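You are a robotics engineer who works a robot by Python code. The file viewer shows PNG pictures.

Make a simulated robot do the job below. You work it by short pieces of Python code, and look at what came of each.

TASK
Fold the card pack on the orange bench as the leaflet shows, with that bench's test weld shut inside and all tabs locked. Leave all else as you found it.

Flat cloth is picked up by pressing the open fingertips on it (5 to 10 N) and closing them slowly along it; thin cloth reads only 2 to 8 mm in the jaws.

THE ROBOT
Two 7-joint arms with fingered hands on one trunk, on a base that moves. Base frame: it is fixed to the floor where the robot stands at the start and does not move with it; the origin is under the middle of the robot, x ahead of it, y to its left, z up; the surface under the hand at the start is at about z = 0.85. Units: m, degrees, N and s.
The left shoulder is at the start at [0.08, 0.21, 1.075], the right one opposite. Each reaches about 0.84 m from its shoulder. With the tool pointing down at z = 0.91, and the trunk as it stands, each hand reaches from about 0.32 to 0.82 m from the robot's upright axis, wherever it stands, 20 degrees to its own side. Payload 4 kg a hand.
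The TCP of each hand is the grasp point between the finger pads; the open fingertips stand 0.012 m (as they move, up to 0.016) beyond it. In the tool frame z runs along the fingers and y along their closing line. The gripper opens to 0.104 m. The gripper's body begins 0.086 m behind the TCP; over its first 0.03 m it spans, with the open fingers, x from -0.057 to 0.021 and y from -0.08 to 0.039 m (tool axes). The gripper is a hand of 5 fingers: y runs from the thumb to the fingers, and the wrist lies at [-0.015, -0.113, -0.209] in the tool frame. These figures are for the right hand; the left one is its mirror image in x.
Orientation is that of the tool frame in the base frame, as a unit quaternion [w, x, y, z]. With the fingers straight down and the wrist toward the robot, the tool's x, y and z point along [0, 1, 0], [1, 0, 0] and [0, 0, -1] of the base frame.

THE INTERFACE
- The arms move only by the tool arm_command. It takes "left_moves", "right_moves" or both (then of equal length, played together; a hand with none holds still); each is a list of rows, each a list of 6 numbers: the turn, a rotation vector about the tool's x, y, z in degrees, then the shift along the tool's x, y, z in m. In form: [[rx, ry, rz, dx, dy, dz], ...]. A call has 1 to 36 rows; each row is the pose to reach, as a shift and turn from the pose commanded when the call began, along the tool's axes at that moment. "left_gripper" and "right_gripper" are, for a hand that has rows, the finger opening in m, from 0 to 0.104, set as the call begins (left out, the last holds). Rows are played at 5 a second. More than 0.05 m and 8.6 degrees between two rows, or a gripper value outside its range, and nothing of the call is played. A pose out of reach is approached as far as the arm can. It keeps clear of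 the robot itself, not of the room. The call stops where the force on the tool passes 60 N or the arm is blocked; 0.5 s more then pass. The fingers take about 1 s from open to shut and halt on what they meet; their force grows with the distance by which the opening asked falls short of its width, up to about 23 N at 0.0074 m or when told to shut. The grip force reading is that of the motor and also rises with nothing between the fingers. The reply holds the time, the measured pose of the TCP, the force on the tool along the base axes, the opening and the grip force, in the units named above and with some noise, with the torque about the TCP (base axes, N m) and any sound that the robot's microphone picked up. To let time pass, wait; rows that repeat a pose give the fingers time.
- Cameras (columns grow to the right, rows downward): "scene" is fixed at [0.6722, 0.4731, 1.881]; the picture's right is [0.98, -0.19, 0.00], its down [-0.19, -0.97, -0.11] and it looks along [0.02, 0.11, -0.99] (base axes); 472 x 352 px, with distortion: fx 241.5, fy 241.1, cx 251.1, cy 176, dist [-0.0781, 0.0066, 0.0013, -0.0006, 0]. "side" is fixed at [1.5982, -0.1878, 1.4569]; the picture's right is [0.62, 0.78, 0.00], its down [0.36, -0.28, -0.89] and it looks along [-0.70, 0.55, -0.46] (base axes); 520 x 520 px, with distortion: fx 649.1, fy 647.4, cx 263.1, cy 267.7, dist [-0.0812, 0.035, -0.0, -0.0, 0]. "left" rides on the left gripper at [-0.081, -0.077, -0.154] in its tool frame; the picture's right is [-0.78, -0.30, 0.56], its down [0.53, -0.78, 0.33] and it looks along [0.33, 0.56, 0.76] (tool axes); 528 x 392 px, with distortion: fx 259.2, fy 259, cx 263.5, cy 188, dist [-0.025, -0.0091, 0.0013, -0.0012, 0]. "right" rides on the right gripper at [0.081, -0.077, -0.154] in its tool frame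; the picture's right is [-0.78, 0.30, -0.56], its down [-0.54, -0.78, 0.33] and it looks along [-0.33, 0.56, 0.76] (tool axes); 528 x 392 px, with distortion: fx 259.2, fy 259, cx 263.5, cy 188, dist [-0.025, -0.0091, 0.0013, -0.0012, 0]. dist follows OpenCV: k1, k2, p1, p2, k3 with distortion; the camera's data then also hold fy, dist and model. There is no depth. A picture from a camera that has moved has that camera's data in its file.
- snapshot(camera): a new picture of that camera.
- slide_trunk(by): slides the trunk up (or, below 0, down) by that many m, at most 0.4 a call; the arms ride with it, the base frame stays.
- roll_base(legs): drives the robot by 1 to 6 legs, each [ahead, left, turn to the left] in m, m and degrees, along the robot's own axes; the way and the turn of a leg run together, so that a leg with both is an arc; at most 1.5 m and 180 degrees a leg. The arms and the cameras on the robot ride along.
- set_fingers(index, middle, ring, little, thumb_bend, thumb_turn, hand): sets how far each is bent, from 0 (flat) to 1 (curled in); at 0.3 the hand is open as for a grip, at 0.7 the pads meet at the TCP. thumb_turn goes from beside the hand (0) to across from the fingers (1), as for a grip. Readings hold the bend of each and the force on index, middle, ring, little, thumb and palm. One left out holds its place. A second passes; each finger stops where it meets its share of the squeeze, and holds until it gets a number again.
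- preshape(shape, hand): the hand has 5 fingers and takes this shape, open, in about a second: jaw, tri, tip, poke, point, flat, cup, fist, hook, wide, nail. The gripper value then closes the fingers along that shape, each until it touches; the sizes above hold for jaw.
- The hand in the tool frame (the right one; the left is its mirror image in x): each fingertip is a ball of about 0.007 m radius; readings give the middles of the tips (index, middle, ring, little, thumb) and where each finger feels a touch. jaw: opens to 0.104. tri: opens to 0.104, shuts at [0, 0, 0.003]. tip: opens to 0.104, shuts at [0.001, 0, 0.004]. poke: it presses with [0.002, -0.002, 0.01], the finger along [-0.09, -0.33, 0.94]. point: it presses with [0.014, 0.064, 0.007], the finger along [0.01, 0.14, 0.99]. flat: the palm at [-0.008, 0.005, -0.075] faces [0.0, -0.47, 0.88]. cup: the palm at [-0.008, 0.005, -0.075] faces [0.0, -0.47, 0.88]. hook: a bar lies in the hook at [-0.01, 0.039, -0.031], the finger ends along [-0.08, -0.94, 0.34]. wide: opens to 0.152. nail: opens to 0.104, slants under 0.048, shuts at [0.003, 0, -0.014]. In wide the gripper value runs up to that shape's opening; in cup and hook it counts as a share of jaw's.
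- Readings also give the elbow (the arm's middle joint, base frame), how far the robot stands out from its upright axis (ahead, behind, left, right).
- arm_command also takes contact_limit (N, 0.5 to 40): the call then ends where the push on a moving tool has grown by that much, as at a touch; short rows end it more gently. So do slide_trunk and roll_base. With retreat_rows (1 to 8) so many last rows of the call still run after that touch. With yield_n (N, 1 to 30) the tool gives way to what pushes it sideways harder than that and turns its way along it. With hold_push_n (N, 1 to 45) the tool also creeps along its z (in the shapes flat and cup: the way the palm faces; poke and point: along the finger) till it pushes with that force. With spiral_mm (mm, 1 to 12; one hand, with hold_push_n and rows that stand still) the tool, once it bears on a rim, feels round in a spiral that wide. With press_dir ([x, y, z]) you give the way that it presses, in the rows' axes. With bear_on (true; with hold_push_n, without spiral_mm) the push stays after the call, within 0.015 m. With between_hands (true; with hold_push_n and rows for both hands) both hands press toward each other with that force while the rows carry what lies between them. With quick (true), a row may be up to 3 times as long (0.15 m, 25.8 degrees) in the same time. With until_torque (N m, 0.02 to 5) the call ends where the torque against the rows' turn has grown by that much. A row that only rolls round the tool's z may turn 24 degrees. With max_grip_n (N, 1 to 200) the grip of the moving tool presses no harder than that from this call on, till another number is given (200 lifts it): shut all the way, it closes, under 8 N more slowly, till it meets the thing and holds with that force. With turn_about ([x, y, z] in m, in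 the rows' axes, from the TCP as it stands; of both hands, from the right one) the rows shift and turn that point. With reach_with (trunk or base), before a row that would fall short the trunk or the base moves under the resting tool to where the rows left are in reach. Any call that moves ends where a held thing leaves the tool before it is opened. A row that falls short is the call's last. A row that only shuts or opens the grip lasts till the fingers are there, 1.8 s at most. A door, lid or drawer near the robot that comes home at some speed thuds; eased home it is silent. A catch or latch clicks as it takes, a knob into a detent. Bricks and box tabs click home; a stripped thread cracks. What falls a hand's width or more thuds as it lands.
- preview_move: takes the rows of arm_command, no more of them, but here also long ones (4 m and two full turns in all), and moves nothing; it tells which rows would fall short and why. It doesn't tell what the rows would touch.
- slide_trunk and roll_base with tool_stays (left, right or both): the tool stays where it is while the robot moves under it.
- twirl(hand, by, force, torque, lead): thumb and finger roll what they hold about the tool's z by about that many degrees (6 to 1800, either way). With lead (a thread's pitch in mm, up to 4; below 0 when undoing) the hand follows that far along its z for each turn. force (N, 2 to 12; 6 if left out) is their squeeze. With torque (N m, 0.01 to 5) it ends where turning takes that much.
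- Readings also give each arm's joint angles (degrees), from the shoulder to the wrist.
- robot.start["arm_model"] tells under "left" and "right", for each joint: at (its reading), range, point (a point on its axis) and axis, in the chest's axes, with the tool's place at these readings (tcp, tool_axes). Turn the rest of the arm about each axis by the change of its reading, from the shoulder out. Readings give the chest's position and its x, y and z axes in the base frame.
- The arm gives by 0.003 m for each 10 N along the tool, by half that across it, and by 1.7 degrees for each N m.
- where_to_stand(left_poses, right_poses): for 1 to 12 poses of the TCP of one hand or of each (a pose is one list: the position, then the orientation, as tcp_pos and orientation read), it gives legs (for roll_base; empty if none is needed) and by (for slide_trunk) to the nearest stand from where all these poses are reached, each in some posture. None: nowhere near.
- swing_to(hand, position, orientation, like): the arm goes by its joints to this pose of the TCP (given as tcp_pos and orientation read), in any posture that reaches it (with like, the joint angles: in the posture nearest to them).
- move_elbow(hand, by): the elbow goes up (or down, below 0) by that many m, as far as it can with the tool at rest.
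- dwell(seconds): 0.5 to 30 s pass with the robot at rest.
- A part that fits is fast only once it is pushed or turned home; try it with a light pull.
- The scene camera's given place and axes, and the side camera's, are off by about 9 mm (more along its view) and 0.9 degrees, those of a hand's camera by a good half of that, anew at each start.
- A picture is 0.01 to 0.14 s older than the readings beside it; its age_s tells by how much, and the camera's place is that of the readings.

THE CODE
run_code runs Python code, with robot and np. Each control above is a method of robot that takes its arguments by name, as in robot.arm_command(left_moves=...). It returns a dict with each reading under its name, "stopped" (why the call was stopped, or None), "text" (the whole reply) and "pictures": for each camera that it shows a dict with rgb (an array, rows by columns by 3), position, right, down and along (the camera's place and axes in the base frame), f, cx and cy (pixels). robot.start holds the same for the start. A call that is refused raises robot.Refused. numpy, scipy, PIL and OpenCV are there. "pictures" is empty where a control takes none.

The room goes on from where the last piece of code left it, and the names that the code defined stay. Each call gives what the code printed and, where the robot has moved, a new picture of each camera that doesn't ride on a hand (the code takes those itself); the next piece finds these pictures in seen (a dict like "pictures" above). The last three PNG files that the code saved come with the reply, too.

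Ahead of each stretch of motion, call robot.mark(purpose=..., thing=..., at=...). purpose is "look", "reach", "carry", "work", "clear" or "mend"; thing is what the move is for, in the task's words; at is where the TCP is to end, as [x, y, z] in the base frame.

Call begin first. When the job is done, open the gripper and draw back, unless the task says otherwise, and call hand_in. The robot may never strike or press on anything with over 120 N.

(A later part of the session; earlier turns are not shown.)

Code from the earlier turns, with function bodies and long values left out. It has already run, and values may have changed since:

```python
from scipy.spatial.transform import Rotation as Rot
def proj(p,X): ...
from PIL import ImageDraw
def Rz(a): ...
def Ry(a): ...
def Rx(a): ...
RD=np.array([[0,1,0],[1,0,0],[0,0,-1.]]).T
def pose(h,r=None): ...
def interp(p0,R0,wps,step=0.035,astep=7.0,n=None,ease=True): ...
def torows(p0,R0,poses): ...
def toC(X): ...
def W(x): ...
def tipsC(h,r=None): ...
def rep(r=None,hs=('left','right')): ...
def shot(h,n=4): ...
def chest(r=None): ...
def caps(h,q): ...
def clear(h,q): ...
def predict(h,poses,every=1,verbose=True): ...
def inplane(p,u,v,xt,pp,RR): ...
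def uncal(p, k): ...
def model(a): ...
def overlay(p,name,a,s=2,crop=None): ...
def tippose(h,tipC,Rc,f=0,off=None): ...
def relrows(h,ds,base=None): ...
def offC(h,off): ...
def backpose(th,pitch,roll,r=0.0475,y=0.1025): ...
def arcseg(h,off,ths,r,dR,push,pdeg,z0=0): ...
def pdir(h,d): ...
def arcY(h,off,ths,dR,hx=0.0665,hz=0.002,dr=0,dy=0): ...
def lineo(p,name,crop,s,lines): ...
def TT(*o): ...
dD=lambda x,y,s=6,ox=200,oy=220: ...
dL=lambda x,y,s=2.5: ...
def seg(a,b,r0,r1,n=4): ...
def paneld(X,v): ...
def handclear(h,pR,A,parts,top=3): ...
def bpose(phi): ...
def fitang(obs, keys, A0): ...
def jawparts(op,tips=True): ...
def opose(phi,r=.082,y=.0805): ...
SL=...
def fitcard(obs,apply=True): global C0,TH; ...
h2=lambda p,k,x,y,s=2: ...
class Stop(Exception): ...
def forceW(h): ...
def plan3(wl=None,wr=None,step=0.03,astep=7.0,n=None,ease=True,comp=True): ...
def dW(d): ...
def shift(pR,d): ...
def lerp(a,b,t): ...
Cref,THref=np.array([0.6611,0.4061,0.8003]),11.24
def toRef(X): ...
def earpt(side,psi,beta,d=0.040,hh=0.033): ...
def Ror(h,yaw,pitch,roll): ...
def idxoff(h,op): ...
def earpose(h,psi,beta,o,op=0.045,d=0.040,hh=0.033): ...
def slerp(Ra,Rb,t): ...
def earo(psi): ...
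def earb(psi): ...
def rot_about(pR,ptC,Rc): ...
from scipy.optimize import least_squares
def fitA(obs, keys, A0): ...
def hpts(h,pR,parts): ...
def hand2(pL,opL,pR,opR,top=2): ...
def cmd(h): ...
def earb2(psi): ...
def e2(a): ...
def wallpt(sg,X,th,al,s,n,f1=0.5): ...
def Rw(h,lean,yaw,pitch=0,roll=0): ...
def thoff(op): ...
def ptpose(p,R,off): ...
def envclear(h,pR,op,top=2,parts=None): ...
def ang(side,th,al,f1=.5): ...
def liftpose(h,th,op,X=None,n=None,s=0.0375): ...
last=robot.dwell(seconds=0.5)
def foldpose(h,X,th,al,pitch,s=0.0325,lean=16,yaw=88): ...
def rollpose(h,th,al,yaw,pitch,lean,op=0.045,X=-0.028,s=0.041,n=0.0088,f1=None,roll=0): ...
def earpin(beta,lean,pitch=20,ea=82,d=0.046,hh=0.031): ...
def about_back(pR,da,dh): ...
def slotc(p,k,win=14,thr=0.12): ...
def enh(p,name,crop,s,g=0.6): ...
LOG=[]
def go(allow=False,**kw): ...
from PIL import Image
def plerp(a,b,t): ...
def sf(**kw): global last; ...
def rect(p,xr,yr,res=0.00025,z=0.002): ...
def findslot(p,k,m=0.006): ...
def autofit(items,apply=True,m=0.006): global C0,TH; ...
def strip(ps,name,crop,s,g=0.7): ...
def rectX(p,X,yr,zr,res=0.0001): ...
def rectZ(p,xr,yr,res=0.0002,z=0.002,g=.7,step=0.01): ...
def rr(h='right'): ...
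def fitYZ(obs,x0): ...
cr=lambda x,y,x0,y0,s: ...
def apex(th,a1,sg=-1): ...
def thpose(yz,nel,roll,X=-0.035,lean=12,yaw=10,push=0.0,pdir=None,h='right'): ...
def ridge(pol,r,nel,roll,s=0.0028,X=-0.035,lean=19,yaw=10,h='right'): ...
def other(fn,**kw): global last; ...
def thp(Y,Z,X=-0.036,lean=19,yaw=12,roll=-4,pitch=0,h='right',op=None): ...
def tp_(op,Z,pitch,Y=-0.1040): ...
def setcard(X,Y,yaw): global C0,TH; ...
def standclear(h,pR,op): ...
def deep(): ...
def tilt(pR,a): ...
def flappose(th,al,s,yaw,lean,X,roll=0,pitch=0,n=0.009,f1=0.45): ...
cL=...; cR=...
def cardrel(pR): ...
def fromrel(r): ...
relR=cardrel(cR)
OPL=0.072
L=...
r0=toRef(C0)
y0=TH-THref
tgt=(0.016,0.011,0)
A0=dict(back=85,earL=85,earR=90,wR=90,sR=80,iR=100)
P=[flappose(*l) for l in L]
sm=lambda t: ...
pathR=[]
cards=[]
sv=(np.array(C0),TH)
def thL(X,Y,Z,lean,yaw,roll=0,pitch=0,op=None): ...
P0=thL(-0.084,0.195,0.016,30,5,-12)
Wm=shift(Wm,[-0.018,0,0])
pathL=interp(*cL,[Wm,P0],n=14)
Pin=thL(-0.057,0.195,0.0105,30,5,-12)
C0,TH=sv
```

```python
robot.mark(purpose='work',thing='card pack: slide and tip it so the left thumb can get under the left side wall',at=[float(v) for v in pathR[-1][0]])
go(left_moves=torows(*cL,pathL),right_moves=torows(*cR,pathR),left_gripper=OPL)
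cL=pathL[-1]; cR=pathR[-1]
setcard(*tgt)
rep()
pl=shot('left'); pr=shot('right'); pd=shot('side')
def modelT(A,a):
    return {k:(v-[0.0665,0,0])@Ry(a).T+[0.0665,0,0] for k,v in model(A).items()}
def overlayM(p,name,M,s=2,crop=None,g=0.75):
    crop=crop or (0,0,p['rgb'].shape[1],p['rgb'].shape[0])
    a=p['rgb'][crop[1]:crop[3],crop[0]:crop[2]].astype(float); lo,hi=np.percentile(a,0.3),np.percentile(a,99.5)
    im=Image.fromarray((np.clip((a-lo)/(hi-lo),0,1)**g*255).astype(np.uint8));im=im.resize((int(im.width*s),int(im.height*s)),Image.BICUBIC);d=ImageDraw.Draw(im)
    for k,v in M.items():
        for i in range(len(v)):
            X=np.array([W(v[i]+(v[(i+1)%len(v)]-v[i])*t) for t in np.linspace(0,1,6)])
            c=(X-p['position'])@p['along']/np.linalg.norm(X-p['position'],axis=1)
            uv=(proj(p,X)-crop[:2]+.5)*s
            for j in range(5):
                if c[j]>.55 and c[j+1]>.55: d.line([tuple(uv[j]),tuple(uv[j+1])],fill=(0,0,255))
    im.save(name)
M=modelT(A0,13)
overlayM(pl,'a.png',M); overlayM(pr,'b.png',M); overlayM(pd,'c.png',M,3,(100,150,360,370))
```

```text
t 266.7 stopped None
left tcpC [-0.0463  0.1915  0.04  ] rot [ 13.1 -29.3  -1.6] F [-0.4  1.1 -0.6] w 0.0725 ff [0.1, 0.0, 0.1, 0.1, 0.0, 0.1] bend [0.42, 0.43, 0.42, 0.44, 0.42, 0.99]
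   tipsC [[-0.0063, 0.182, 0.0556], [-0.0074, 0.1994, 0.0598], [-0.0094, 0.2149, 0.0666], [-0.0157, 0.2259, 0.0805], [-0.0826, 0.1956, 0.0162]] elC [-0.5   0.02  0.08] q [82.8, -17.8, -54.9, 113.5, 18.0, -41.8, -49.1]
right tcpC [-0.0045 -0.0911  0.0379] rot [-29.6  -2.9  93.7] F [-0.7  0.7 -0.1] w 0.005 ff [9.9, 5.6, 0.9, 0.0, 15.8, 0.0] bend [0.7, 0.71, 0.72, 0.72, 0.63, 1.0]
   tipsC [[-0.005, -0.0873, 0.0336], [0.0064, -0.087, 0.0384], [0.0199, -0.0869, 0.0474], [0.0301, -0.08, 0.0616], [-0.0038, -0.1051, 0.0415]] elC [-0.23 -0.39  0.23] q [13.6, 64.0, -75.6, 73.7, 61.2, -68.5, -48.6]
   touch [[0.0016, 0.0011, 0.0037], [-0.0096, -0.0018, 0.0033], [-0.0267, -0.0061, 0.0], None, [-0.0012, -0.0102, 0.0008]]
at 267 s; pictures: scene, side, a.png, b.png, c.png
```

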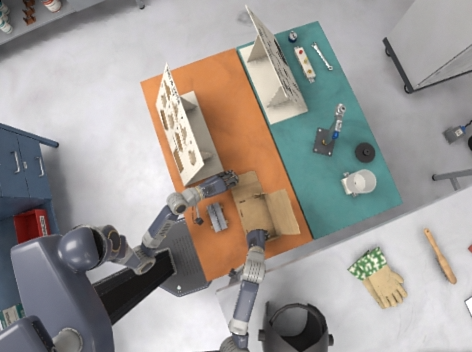

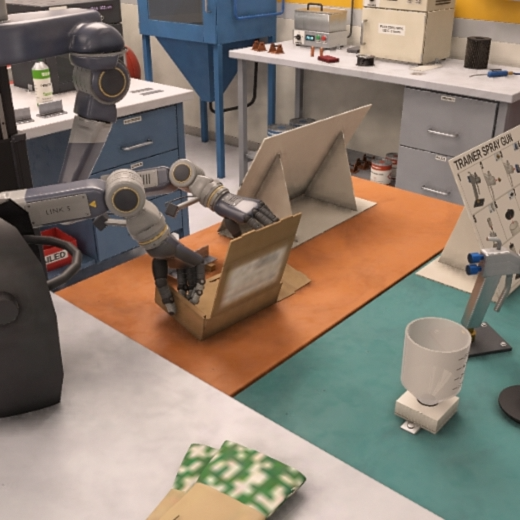

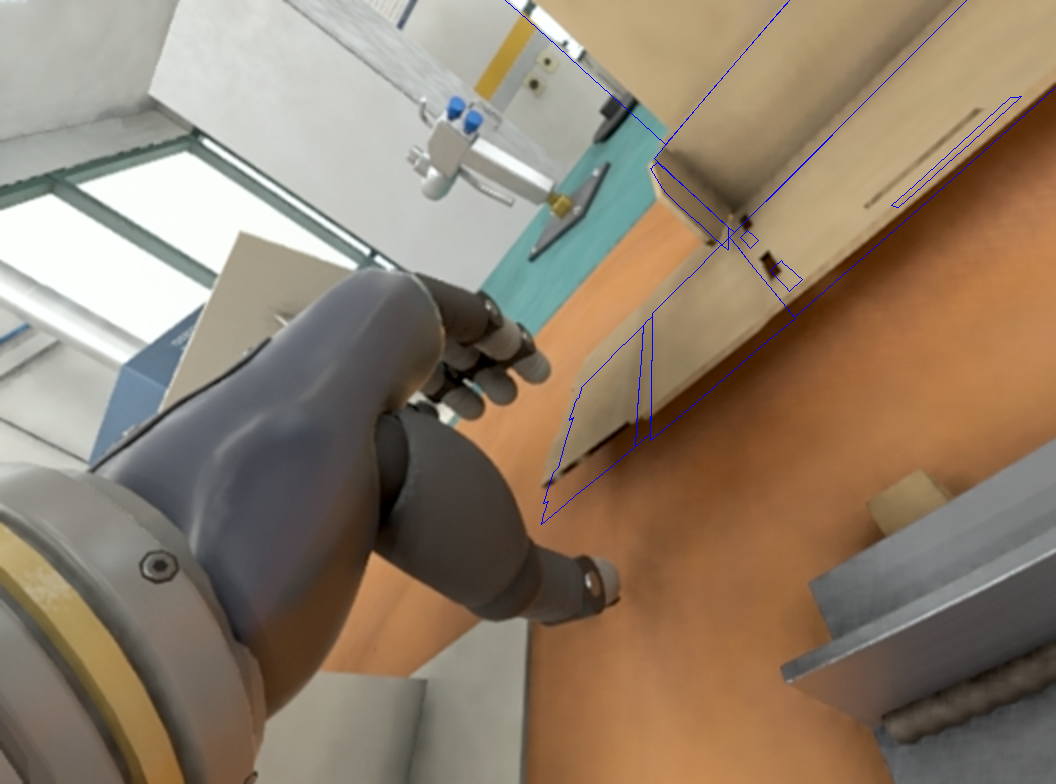

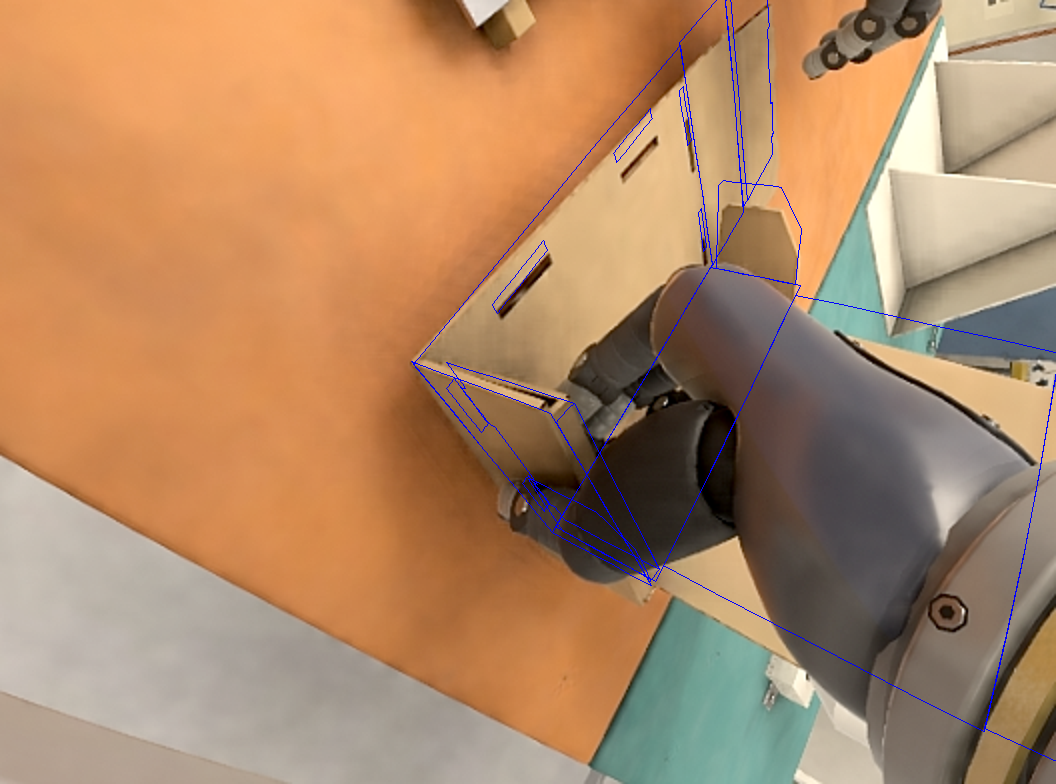

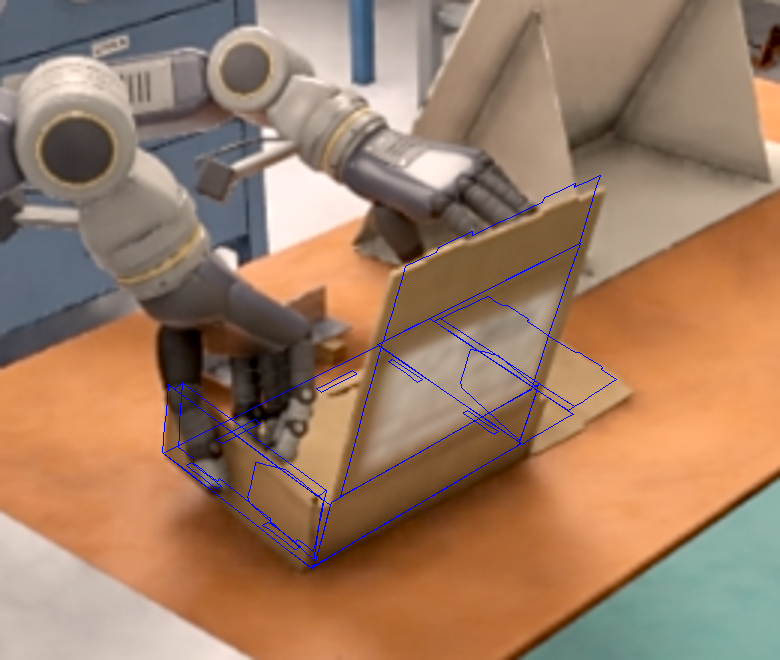

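```python
obs=[h2(pl,'FL',923,158),h2(pl,'L1',769,264),h2(pl,[-.0605,.2093,.001],545,485),h2(pl,[-.0675,.152,.001],645,422),h2(pr,'FR',524,286),h2(pr,'FL',639,159),h2(pr,'L1',691,147),h2(pr,[-.0605,.2093,.002],769,6),h2(pd,[0.0685,-0.099,0],(100+313/3)*2,(150+570/3)*2),h2(pd,[0.0605,0.2093,0.001],(100+633/3)*2,(150+395/3)*2)]
def Tm(x,v): return np.array([x[0],x[1],0])+Rz(x[2])@(Ry(x[3])@(np.array(v)-[0.0665,0,0])+[0.0665,0,0])
def f(x): return np.concatenate([proj(p,W(Tm(x,SL[k] if isinstance(k,str) else k)))[0]-[u,v] for p,k,u,v in obs[:8]])
s=least_squares(f,[0,0,0,13],x_scale=[.001,.001,.5,.5]); print(s.x,s.fun.round(1)); xt=s.x
print('edge',Tm(xt,[-.0615,.195,0]).round(4))
print([ (proj(p,W(Tm(xt,k)))[0]-[u,v]).round(1) for p,k,u,v in obs[8:]])
M={k:np.array([Tm(xt,q) for q in v]) for k,v in model(A0).items()}
overlayM(pl,'a.png',M); overlayM(pr,'b.png',M); overlayM(pd,'c.png',M,3,(100,150,360,370))
```

```text
[ 0.0103 -0.0013 -4.0195 11.2426] [ 0.5  1.5  1.1  0.3  1.3  1.1  0.5 -2.9  1.5 -0.7  1.  -0.   0.5 -0.3
  0.9 -0.5]
edge [-0.0349  0.1974  0.025 ]
[array([-1.4,  3. ]), array([ 2. , -0.2])]
at 267 s; pictures: a.png, b.png, c.png
```

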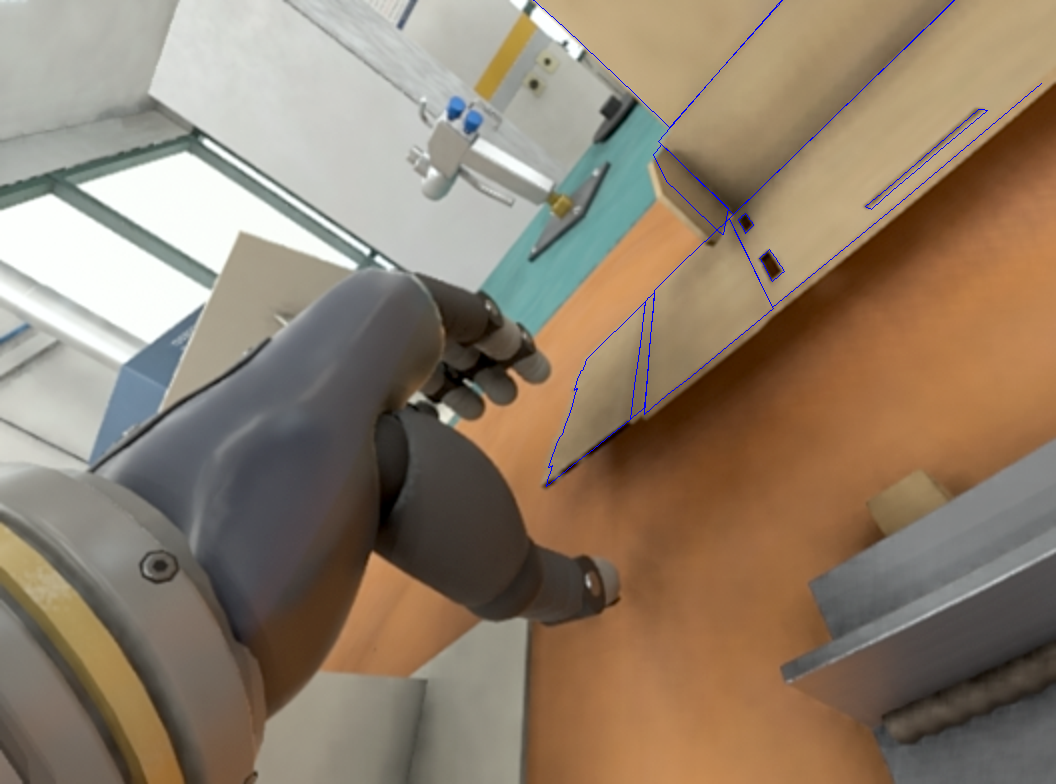

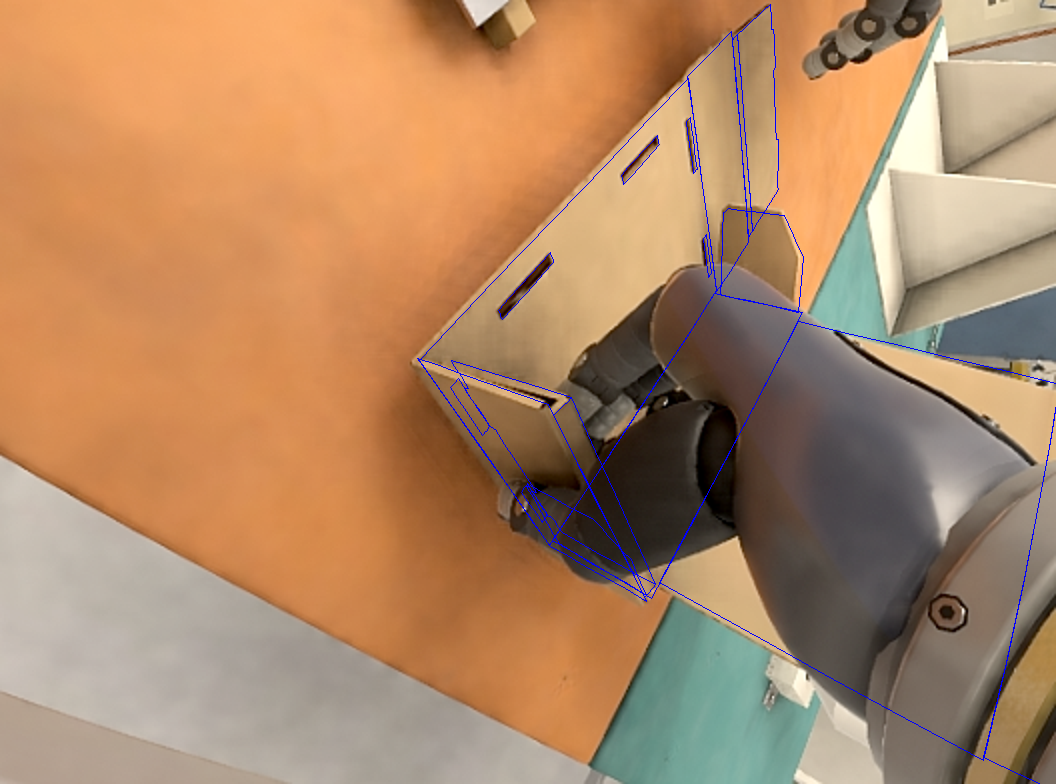

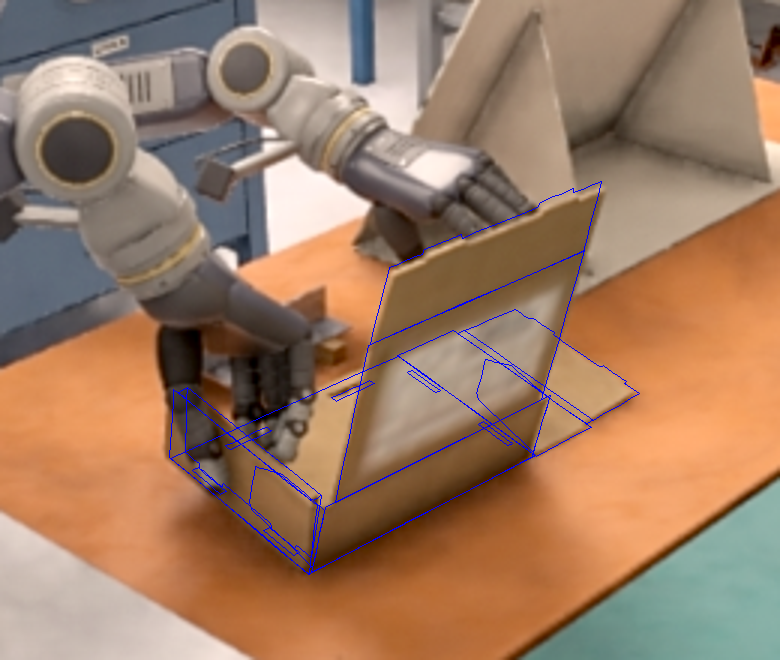

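```python
pR1=tilt(cR,-13)
C0=W([xt[0],xt[1],0]); TH+=xt[2]; print(C0,TH,toRef(C0),TH-THref)
def thflap(th,r,n=0.009):
    q=np.array([0.098,0.001])+r*e2(th)+n*e2(th-90); return q
def fl(th,r,X,lean,yaw,roll,n=0.009,op=None): q=thflap(th,r,n); return thL(X,q[0],q[1],lean,yaw,roll,0,op)
for lean in (38,44):
    Pin=thL(-0.0555,0.194,0.0108,lean,5,-12)
    seq=[Pin,fl(20,0.097,-0.0555,lean,5,-12),fl(40,0.097,-0.0555,lean-2,4,-9),fl(60,0.097,-0.054,lean-6,2,-4),fl(78,0.097,-0.050,lean-12,-1,0),fl(88,0.090,-0.044,25,-3,2)]
    path=interp(*cL,[Pin],n=4); qs=predict('left',path+seq[1:],verbose=False)
    print('lean',lean,handclear('left',tilt(Pin,-11.2),A0,jawparts(OPL),2),envclear('left',Pin,OPL,2))
    for q,p,th in zip(qs[3:],seq,[15,28,46,63,79,88]):
        A=dict(A0,wL=th)
        print(th,q.round(0),clear('left',q)[0],standclear('left',p,OPL),handclear('left',p,A,jawparts(OPL),3),'cam',toRef(p[0]+p[1]@[-.081,-.077,-.154]).round(3))
    print(robot.preview_move(left_moves=torows(*cL,path+seq[1:]))['text'][:400])
```

```text
[0.685  0.4208 0.8003] 7.220479048017607 [0.0263 0.0097 0.    ] -4.019520951982393
lean 38 [(0.0, 'th', 'iL'), (0.04, 'idx_tip', 'iL')] [(0.003, 'th', 'bench'), (0.053, 'idx_tip', 'bench')]
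15 [ 81.  -7. -59. 103.  32. -30. -51.] (np.float64(0.02), 'wrist', 'stand') (0.025, 'wrist') [(-0.002, 'th', 'iL'), (0.027, 'mid_tip', 'iL'), (0.028, 'idx_tip', 'iL')] cam [-0.139  0.107  0.094]
28 [ 82.  -6. -61. 105.  28. -32. -46.] (np.float64(0.021), 'wrist', 'stand') (0.026, 'wrist') [(0.003, 'th', 'iL'), (0.018, 'mid_tip', 'iL'), (0.019, 'idx_tip', 'iL')] cam [-0.139  0.105  0.109]
46 [ 78.   1. -63. 110.  19. -39. -27.] (np.float64(0.027), 'wrist', 'stand') (0.034, 'wrist') [(0.002, 'th', 'iL'), (0.017, 'idx_tip', 'iL'), (0.018, 'mid_tip', 'iL')] cam [-0.139  0.098  0.149]
63 [ 69.  11. -61. 113.  15. -49.  -8.] (np.float64(0.04), 'wrist', 'stand') (0.047, 'wrist') [(-0.001, 'th', 'iL'), (0.015, 'idx_tip', 'iL'), (0.019, 'mid_tip', 'iL')] cam [-0.134  0.085  0.189]
79 [ 58.  20. -57. 112.  13. -59.   8.] (np.float64(0.058), 'wrist', 'stand') (0.064, 'wrist') [(-0.001, 'th', 'iL'), (0.01, 'idx_tip', 'iL'), (0.019, 'mid_tip', 'iL')] cam [-0.118  0.065  0.221]
88 [ 54.  21. -57. 111.  11. -60.  14.] (np.float64(0.071), 'wrist', 'stand') (0.076, 'wrist') [(0.0, 'th', 'iL'), (0.005, 'idx_tip', 'iL'), (0.018, 'mid_tip', 'iL')] cam [-0.109  0.052  0.223]
every row is in reach
left fingertips at the last pose, as now bent (base frame): [[0.707, 0.534, 0.927], [0.704, 0.551, 0.926], [0.7, 0.566, 0.929], [0.692, 0.581, 0.939], [0.628, 0.525, 0.891]]
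lean 44 [(0.002, 'th', 'iL'), (0.046, 'idx_tip', 'iL')] [(0.003, 'th', 'bench'), (np.float64(0.06), 'cam', 'bench')]
15 [ 75. -10. -49. 102.  51. -26. -71.] (np.float64(0.019), 'wrist', 'stand') (0.024, 'wrist') [(-0.001, 'th', 'iL'), (0.034, 'mid_tip', 'iL'), (0.035, 'idx_tip', 'iL')] cam [-0.147  0.107  0.082]
28 [ 76. -10. -51. 104.  45. -27. -66.] (np.float64(0.02), 'wrist', 'stand') (0.026, 'wrist') [(0.005, 'th', 'iL'), (0.025, 'mid_tip', 'iL'), (0.026, 'idx_tip', 'iL')] cam [-0.147  0.106  0.096]
46 [ 79.  -7. -58. 110.  32. -33. -46.] (np.float64(0.027), 'wrist', 'stand') (0.034, 'wrist') [(0.003, 'th', 'iL'), (0.024, 'idx_tip', 'iL'), (0.026, 'mid_tip', 'iL')] cam [-0.148  0.098  0.136]
63 [ 73.   2. -60. 113.  20. -41. -21.] (np.float64(0.04), 'wrist', 'stand') (0.046, 'wrist') [(0.0, 'th', 'iL'), (0.023, 'idx_tip', 'iL'), (0.027, 'mid_tip', 'iL')] cam [-0.144  0.086  0.177]
79 [ 62.  13. -57. 114.  12. -51.   1.] (np.float64(0.058), 'wrist', 'stand') (0.065, 'wrist') [(-0.001, 'th', 'iL'), (0.018, 'idx_tip', 'iL'), (0.025, 'mid_tip', 'iL')] cam [-0.131  0.066  0.21 ]
88 [ 53.  21. -55. 111.  11. -60.  13.] (np.float64(0.071), 'wrist', 'stand') (0.076, 'wrist') [(0.0, 'th', 'iL'), (0.005, 'idx_tip', 'iL'), (0.018, 'mid_tip', 'iL')] cam [-0.109  0.052  0.223]
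every row is in reach
left fingertips at the last pose, as now bent (base frame): [[0.707, 0.534, 0.927], [0.704, 0.551, 0.926], [0.7, 0.566, 0.929], [0.692, 0.581, 0.939], [0.628, 0.525, 0.891]]
at 267 s; pictures: scene, side
```

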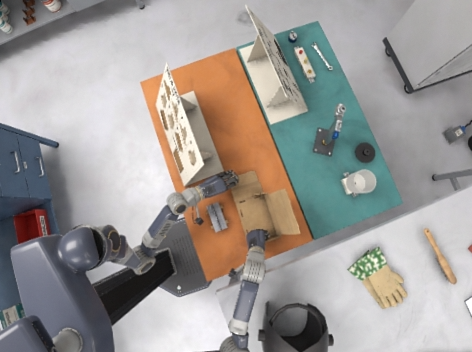

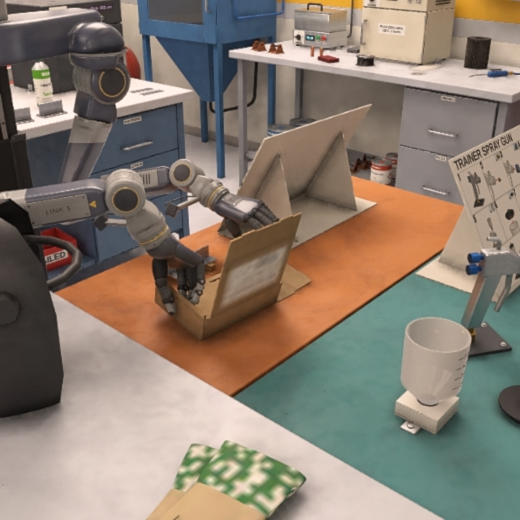

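```python
Pin=thL(-0.0555,0.192,0.0112,42,0,-12)
S1=fl(22,0.095,-0.0555,42,0,-12)
pa=interp(*cL,[thL(-0.068,0.193,0.0125,39,1,-12),Pin],n=5)
pb=[plerp(Pin,S1,t) for t in (0,0.12,0.35,0.62,0.85,1.0)]
pRdown=shift(pR1,[0,0,-0.003])
pr_=[cR]*5+interp(*cR,[pR1,pRdown],n=6)
qs=predict('left',pa+pb,verbose=False)
print([clear('left',q)[0][0] for q in qs],qs[-1].round(0))
print([handclear('left',tilt(p,-11.2),A0,jawparts(OPL),1) for p in pa],[envclear('left',p,OPL,1) for p in pa])
robot.mark(purpose='reach',thing='left side wall of the card pack (thumb under its front edge)',at=[float(v) for v in S1[0]])
go(left_moves=torows(*cL,pa+pb),right_moves=torows(*cR,pr_))
cL=S1; cR=pRdown
rep()
pl=shot('left'); pr=shot('right')
A=dict(A0,wL=30)
overlayM(pl,'a.png',model(A)); overlayM(pr,'b.png',model(A))
```

```text
[np.float64(0.029), np.float64(0.025), np.float64(0.022), np.float64(0.022), np.float64(0.024), np.float64(0.024), np.float64(0.024), np.float64(0.025), np.float64(0.025), np.float64(0.025), np.float64(0.026)] [ 81. -11. -57. 105.  34. -26. -53.]
[[(0.029, 'idx_tip', 'iL')], [(0.024, 'th', 'iL')], [(0.013, 'th', 'iL')], [(0.006, 'th', 'iL')], [(0.001, 'th', 'iL')]] [[(0.007, 'th', 'bench')], [(0.006, 'th', 'bench')], [(0.005, 'th', 'bench')], [(0.004, 'th', 'bench')], [(0.003, 'th', 'bench')]]
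t 269.4 stopped None
left tcpC [-0.0236  0.1886  0.0574] rot [ 11.7 -41.7   4.7] F [ 0.   0.8 -1.5] w 0.072 ff [0.1, 0.0, 0.1, 0.1, 1.3, 0.0] bend [0.42, 0.43, 0.42, 0.44, 0.43, 0.99]
   tipsC [[0.0124, 0.1828, 0.082], [0.0092, 0.2002, 0.0848], [0.0048, 0.2158, 0.0902], [-0.0052, 0.2268, 0.1017], [-0.0538, 0.1889, 0.0259]] elC [-0.51  0.02  0.07] q [78.9, -11.2, -55.6, 105.1, 33.1, -25.3, -51.8]
   touch [None, None, None, None, [-0.0026, -0.0398, -0.0114]]
right tcpC [-0.0151 -0.0909  0.0214] rot [-39.8 -14.4  93.3] F [ 0.6 -0.2  6.4] w 0.0042 ff [14.2, 2.5, 0.0, 0.0, 17.1, 0.0] bend [0.7, 0.71, 0.72, 0.72, 0.62, 1.0]
   tipsC [[-0.0186, -0.087, 0.0126], [-0.0054, -0.0863, 0.023], [0.0069, -0.0872, 0.037], [0.0125, -0.0782, 0.0525], [-0.0137, -0.1064, 0.0246]] elC [-0.23 -0.43  0.2 ] q [19.3, 58.1, -83.5, 85.0, 42.5, -59.8, -39.4]
   touch [[0.0086, 0.0016, 0.0049], [-0.0089, -0.0017, 0.004], None, None, [0.0002, -0.011, 0.0018]]
at 269 s; pictures: scene, side, a.png, b.png
```

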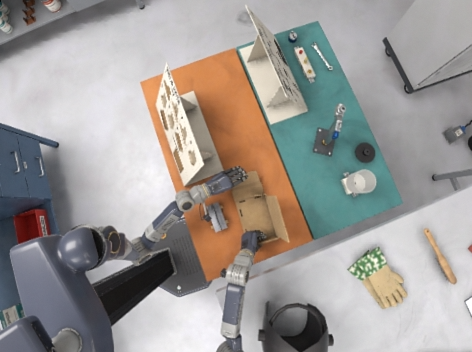

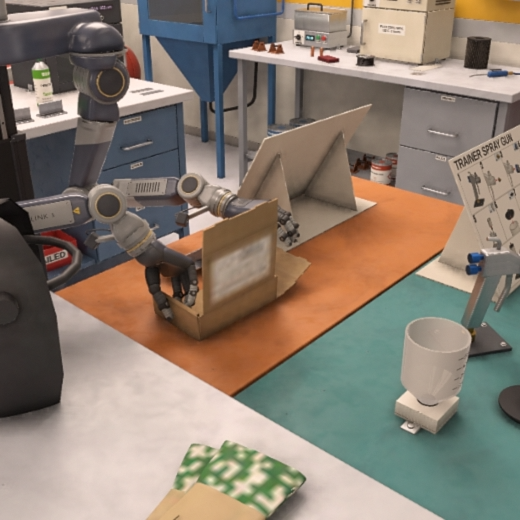

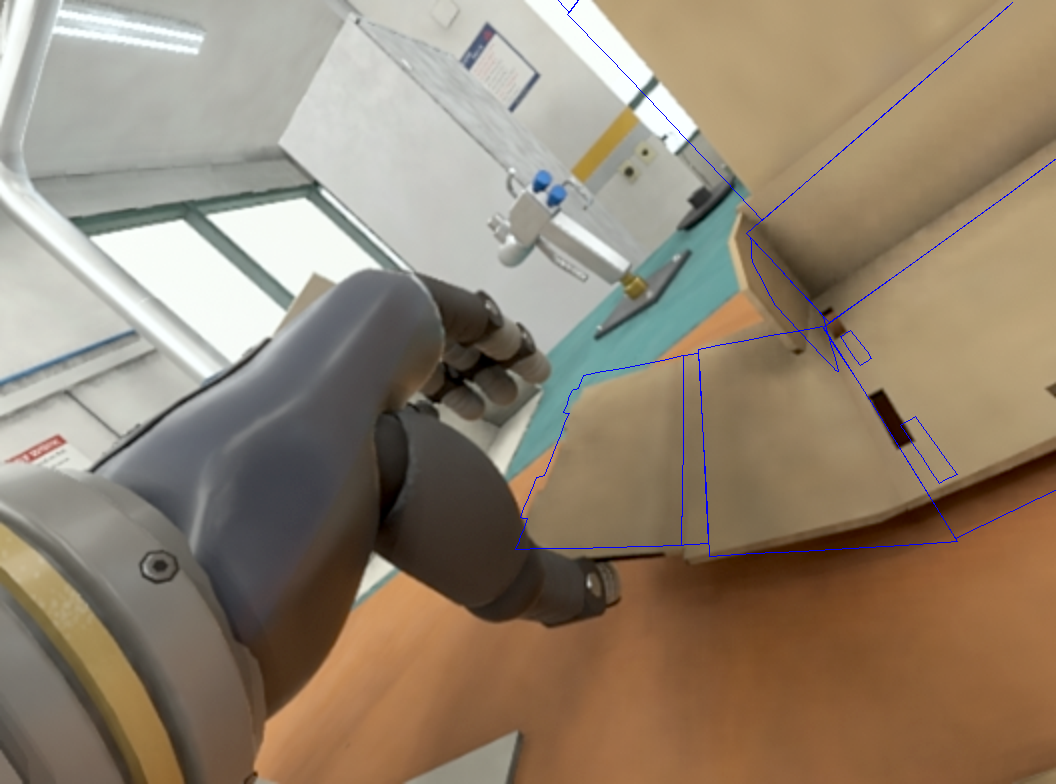

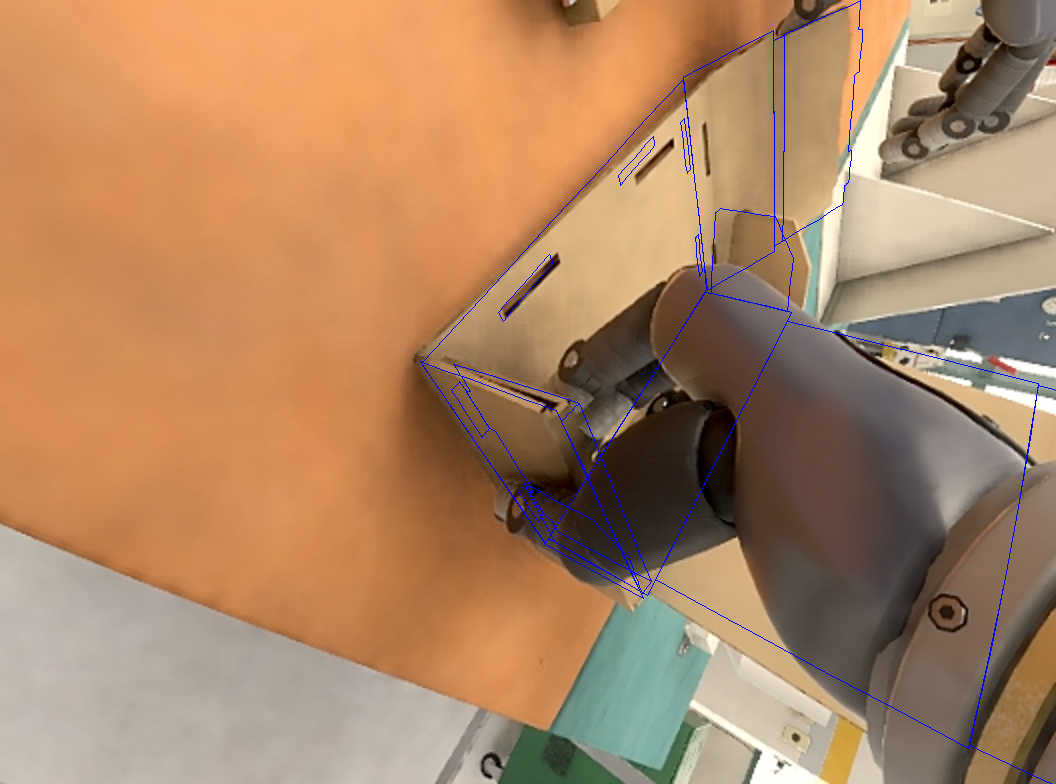

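```python
def Tr(x,v): return np.array([x[0],x[1],0])+Rz(x[2])@(Ry(x[4])@Rx(x[3])@(np.array(v)-[0,-.099,0])+[0,-.099,0])
def flapP(X,r,th): q=np.array([0.098,0.001])+r*e2(th); return [X,q[0],q[1]]
obs=[h2(pl,'L1',890,419),h2(pl,'L2',834,324),h2(pr,'FR',530,286),h2(pr,'FL',655,160),h2(pr,'L1',707,149),h2(pr,[-.0675,-.099,0.001],415,357),h2(pl,[-.0675,.098,.001],885,517)]
def f(x): return np.concatenate([proj(p,W(Tr(x,SL[k] if isinstance(k,str) else k)))[0]-[u,v] for p,k,u,v in obs]+[proj(pl,W(Tr(x,flapP(-.0675,.054,x[5]))))[0]-[690/2-.5,560/2-.5]])
s=least_squares(f,[0,0,0,3,0,20],x_scale=[.001,.001,.5,.5,.5,1]); print(s.x.round(4),s.fun.round(1)); xr=s.x
M={k:np.array([Tr(xr,q) for q in v]) for k,v in model(dict(A0,wL=xr[5],earL=80)).items()}
overlayM(pl,'a.png',M); overlayM(pr,'b.png',M); enh(pr,'c.png',(190,150,350,320),5)
```

```text
[ 0.0029  0.0031 -2.1492  3.1586 -1.4021 12.3409] [-3.   0.7 -2.2 -0.5  4.2 -2.6  0.9  1.6  0.5  2.4  4.1 -4.4  9.1 -3.
 -0.7  0.4]
at 269 s; pictures: a.png, b.png, c.png
```

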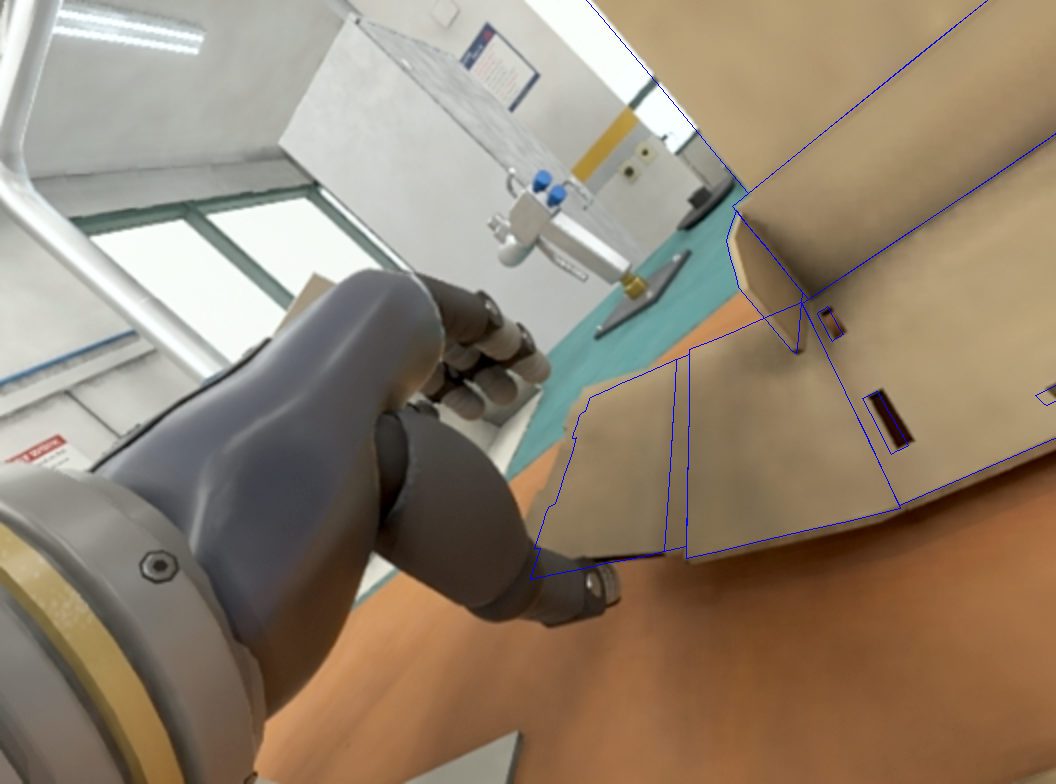

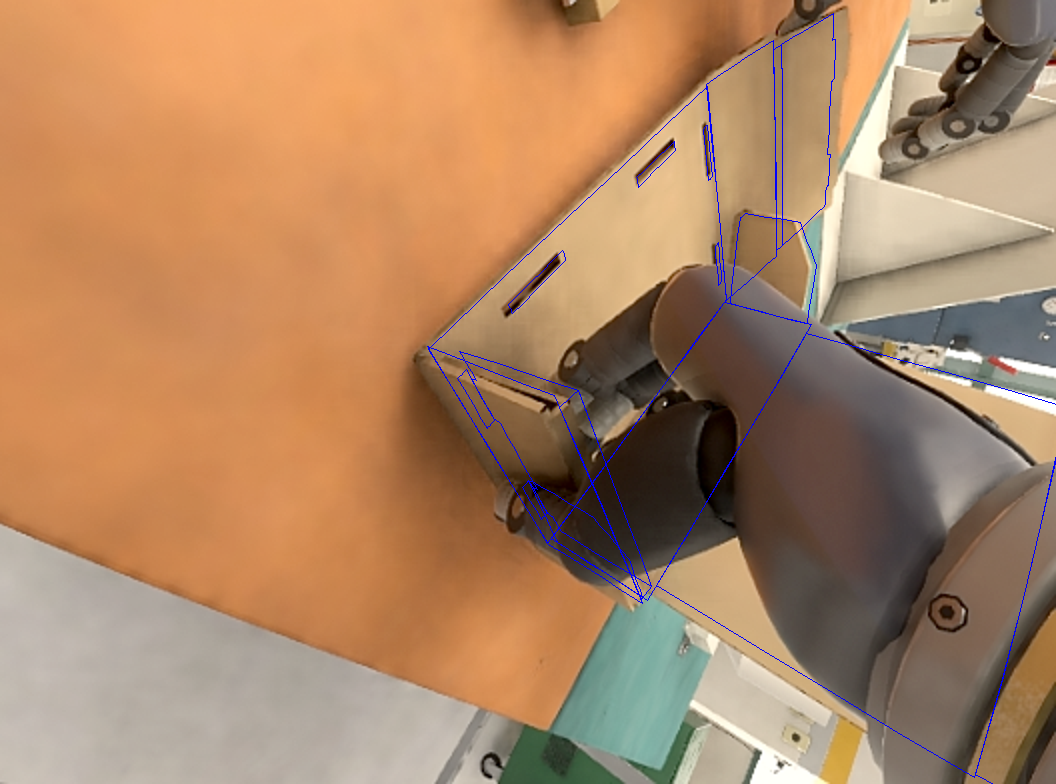

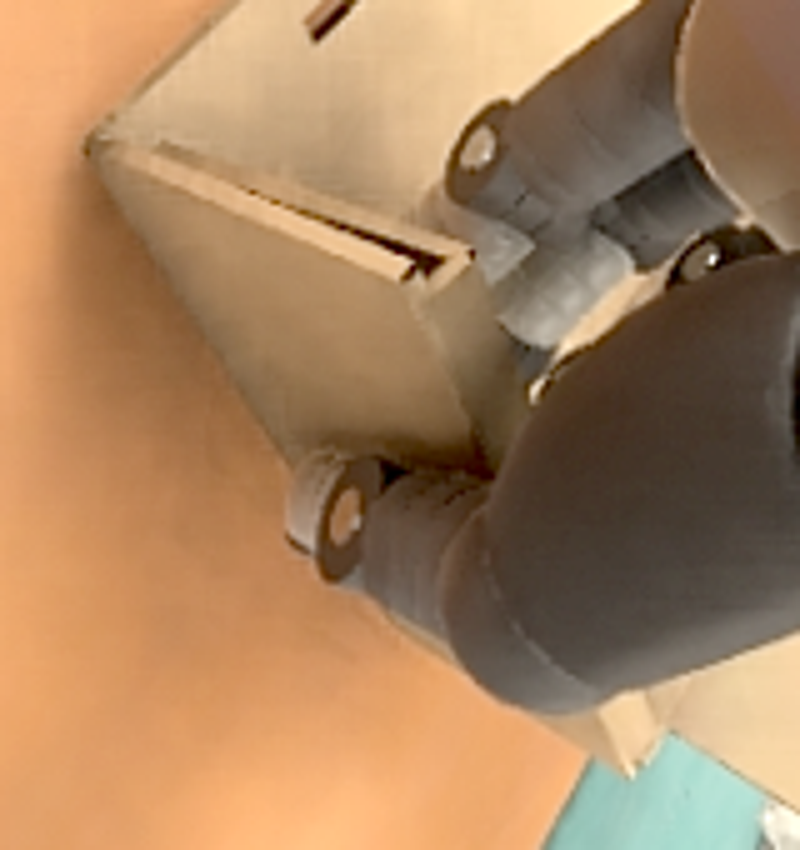

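```python
def touchC(h):
    p,R=pose(h); return [None if t is None else toC(p+R@np.array(t)).round(4).tolist() for t in last.get(h+'_touch',[])]
print(touchC('left'),touchC('right'))
obs=[h2(pl,'L1',890,419),h2(pl,'L2',834,324),h2(pr,'FR',530,286),h2(pr,'FL',655,160),h2(pr,'L1',707,149)]
def f(x): return np.concatenate([proj(p,W(Tr([*x,0],SL[k] if isinstance(k,str) else k)))[0]-[u,v] for p,k,u,v in obs])
s=least_squares(f,[0,0,0,3],x_scale=[.001,.001,.5,.5]); print(s.x.round(4),s.fun.round(1)); xr=[*s.x,0]
M={k:np.array([Tr(xr,q) for q in v]) for k,v in model(dict(A0,wL=12,sL=3,iL=5,earL=80)).items()}
pd=shot('side')
overlayM(pl,'a.png',M); overlayM(pr,'b.png',M); overlayM(pd,'c.png',M,4,(130,170,340,360))
```

```text
[None, None, None, None, [-0.0603, 0.1835, 0.0387]] [[-0.0194, -0.0921, 0.0124], [-0.0054, -0.0917, 0.0235], None, None, [-0.0138, -0.1019, 0.0231]]
[ 0.0008  0.0013 -0.9475  3.3786] [ 1.8 -0.3  0.3  0.4  3.2 -0.9  0.8  0.4  0.7  0.2]
at 269 s; pictures: a.png, b.png, c.png
```

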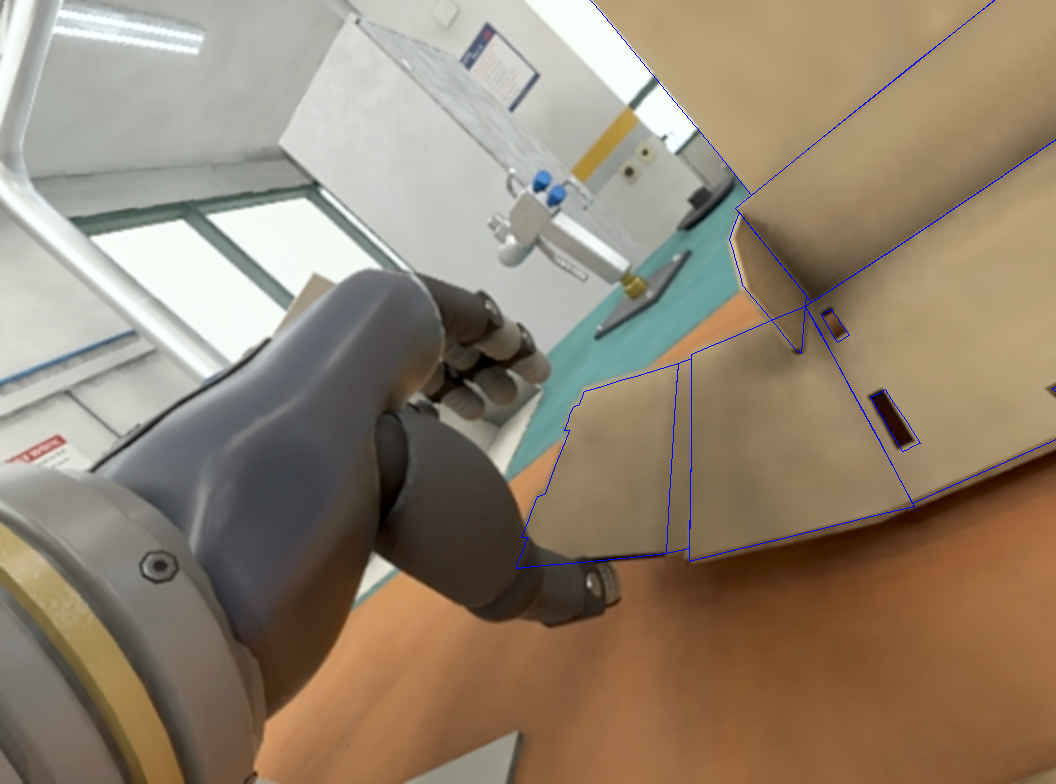

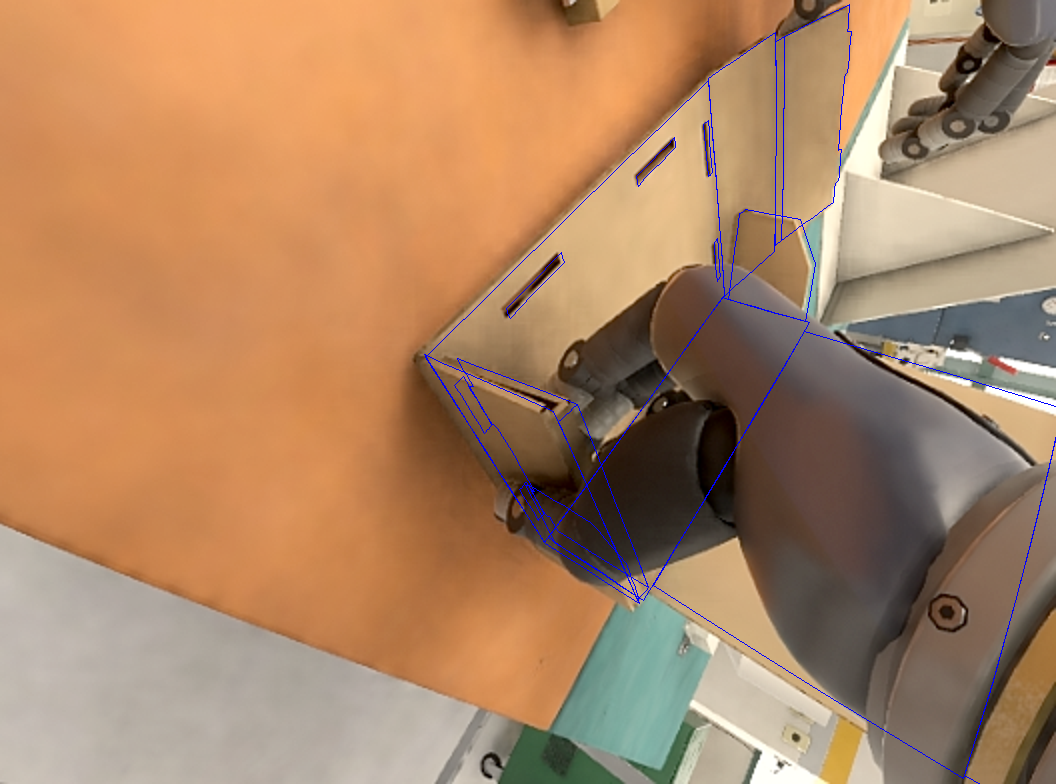

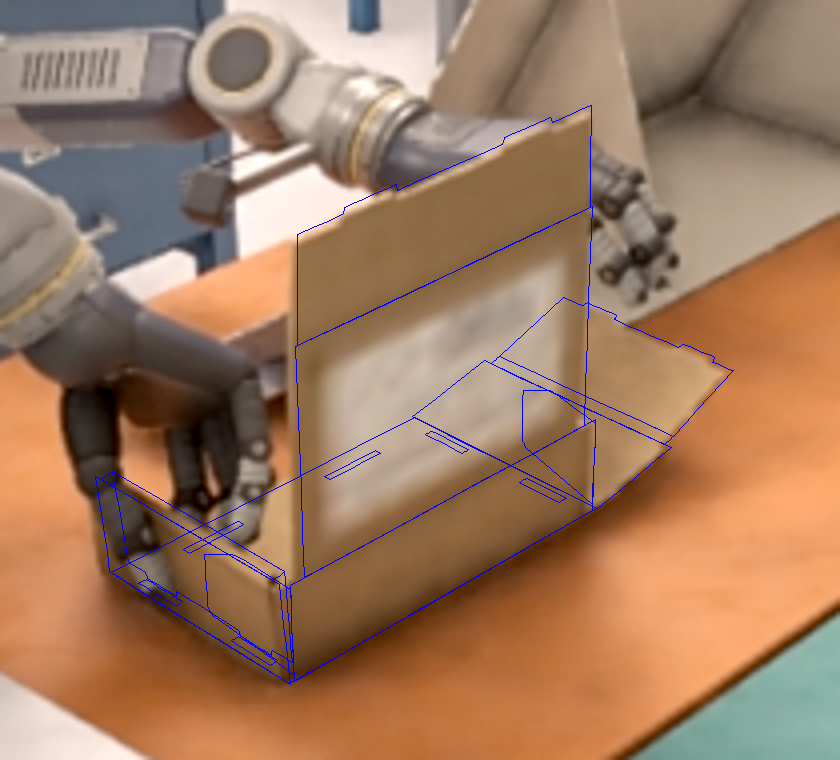

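```python
C0=W([xr[0],xr[1],0]); TH+=xr[2]
seq=[fl(40,0.095,-0.0555,41,0,-9),fl(60,0.095,-0.054,37,0,-4)]
pa=interp(*cL,[fl(30,0.095,-0.056,42,0,-11),seq[0],fl(50,0.095,-0.055,39,0,-7),seq[1]],n=7)
qs=predict('left',pa,verbose=False); print([clear('left',q)[0][0] for q in qs],qs[-1].round(0))
pRn=shift(rot_about(cR,[0,-0.099,0],Rx(-1.5)),[0,0,-0.001])
robot.mark(purpose='work',thing='left side wall of the card pack',at=[float(v) for v in pa[-1][0]])
go(left_moves=torows(*cL,pa),right_moves=torows(*cR,interp(*cR,[pRn],n=3,ease=False)+[pRn]*4))
cL=pa[-1]; cR=pRn
rep(); print(touchC('left'))
pl=shot('left'); pr=shot('right')
A=dict(A0,wL=55,sL=5,iL=8)
overlayM(pl,'a.png',model(A)); overlayM(pr,'b.png',model(A))
```

```text
[np.float64(0.025), np.float64(0.024), np.float64(0.025), np.float64(0.029), np.float64(0.033), np.float64(0.036), np.float64(0.037)] [ 76.   6. -64. 112.  19. -41. -16.]
t 271.5 stopped None
left tcpC [-0.0199  0.1529  0.1079] rot [  4.2 -37.1   1.6] F [-1.2  2.1 -1.2] w 0.0742 ff [0.0, 0.0, 0.0, 0.0, 1.6, 0.0] bend [0.42, 0.43, 0.42, 0.44, 0.41, 0.99]
   tipsC [[0.0175, 0.1464, 0.1301], [0.016, 0.1642, 0.1313], [0.0133, 0.1806, 0.1352], [0.0054, 0.1941, 0.147], [-0.0526, 0.1528, 0.079]] elC [-0.5   0.11  0.07] q [83.3, 7.5, -74.0, 112.4, 15.8, -40.3, -11.0]
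   touch [None, None, None, None, [-0.0063, -0.0417, -0.0093]]
right tcpC [-0.0141 -0.0901  0.0221] rot [-40.8 -13.5  94.3] F [ 1.3 -0.6  7. ] w 0.0051 ff [14.6, 2.6, 0.1, 0.1, 17.3, 0.0] bend [0.7, 0.72, 0.72, 0.72, 0.62, 1.0]
   tipsC [[-0.0178, -0.0865, 0.0132], [-0.004, -0.0872, 0.0249], [0.0078, -0.0857, 0.0375], [0.0133, -0.0764, 0.0528], [-0.0126, -0.1055, 0.0256]] elC [-0.22 -0.43  0.21] q [18.0, 58.7, -83.5, 84.3, 42.0, -61.0, -38.6]
   touch [[0.0077, 0.0024, 0.0048], [-0.0088, -0.0032, 0.0054], None, None, [-0.0004, -0.0116, 0.0006]]
[None, None, None, None, [-0.0585, 0.1458, 0.0898]]
at 271 s; pictures: scene, side, a.png, b.png
```

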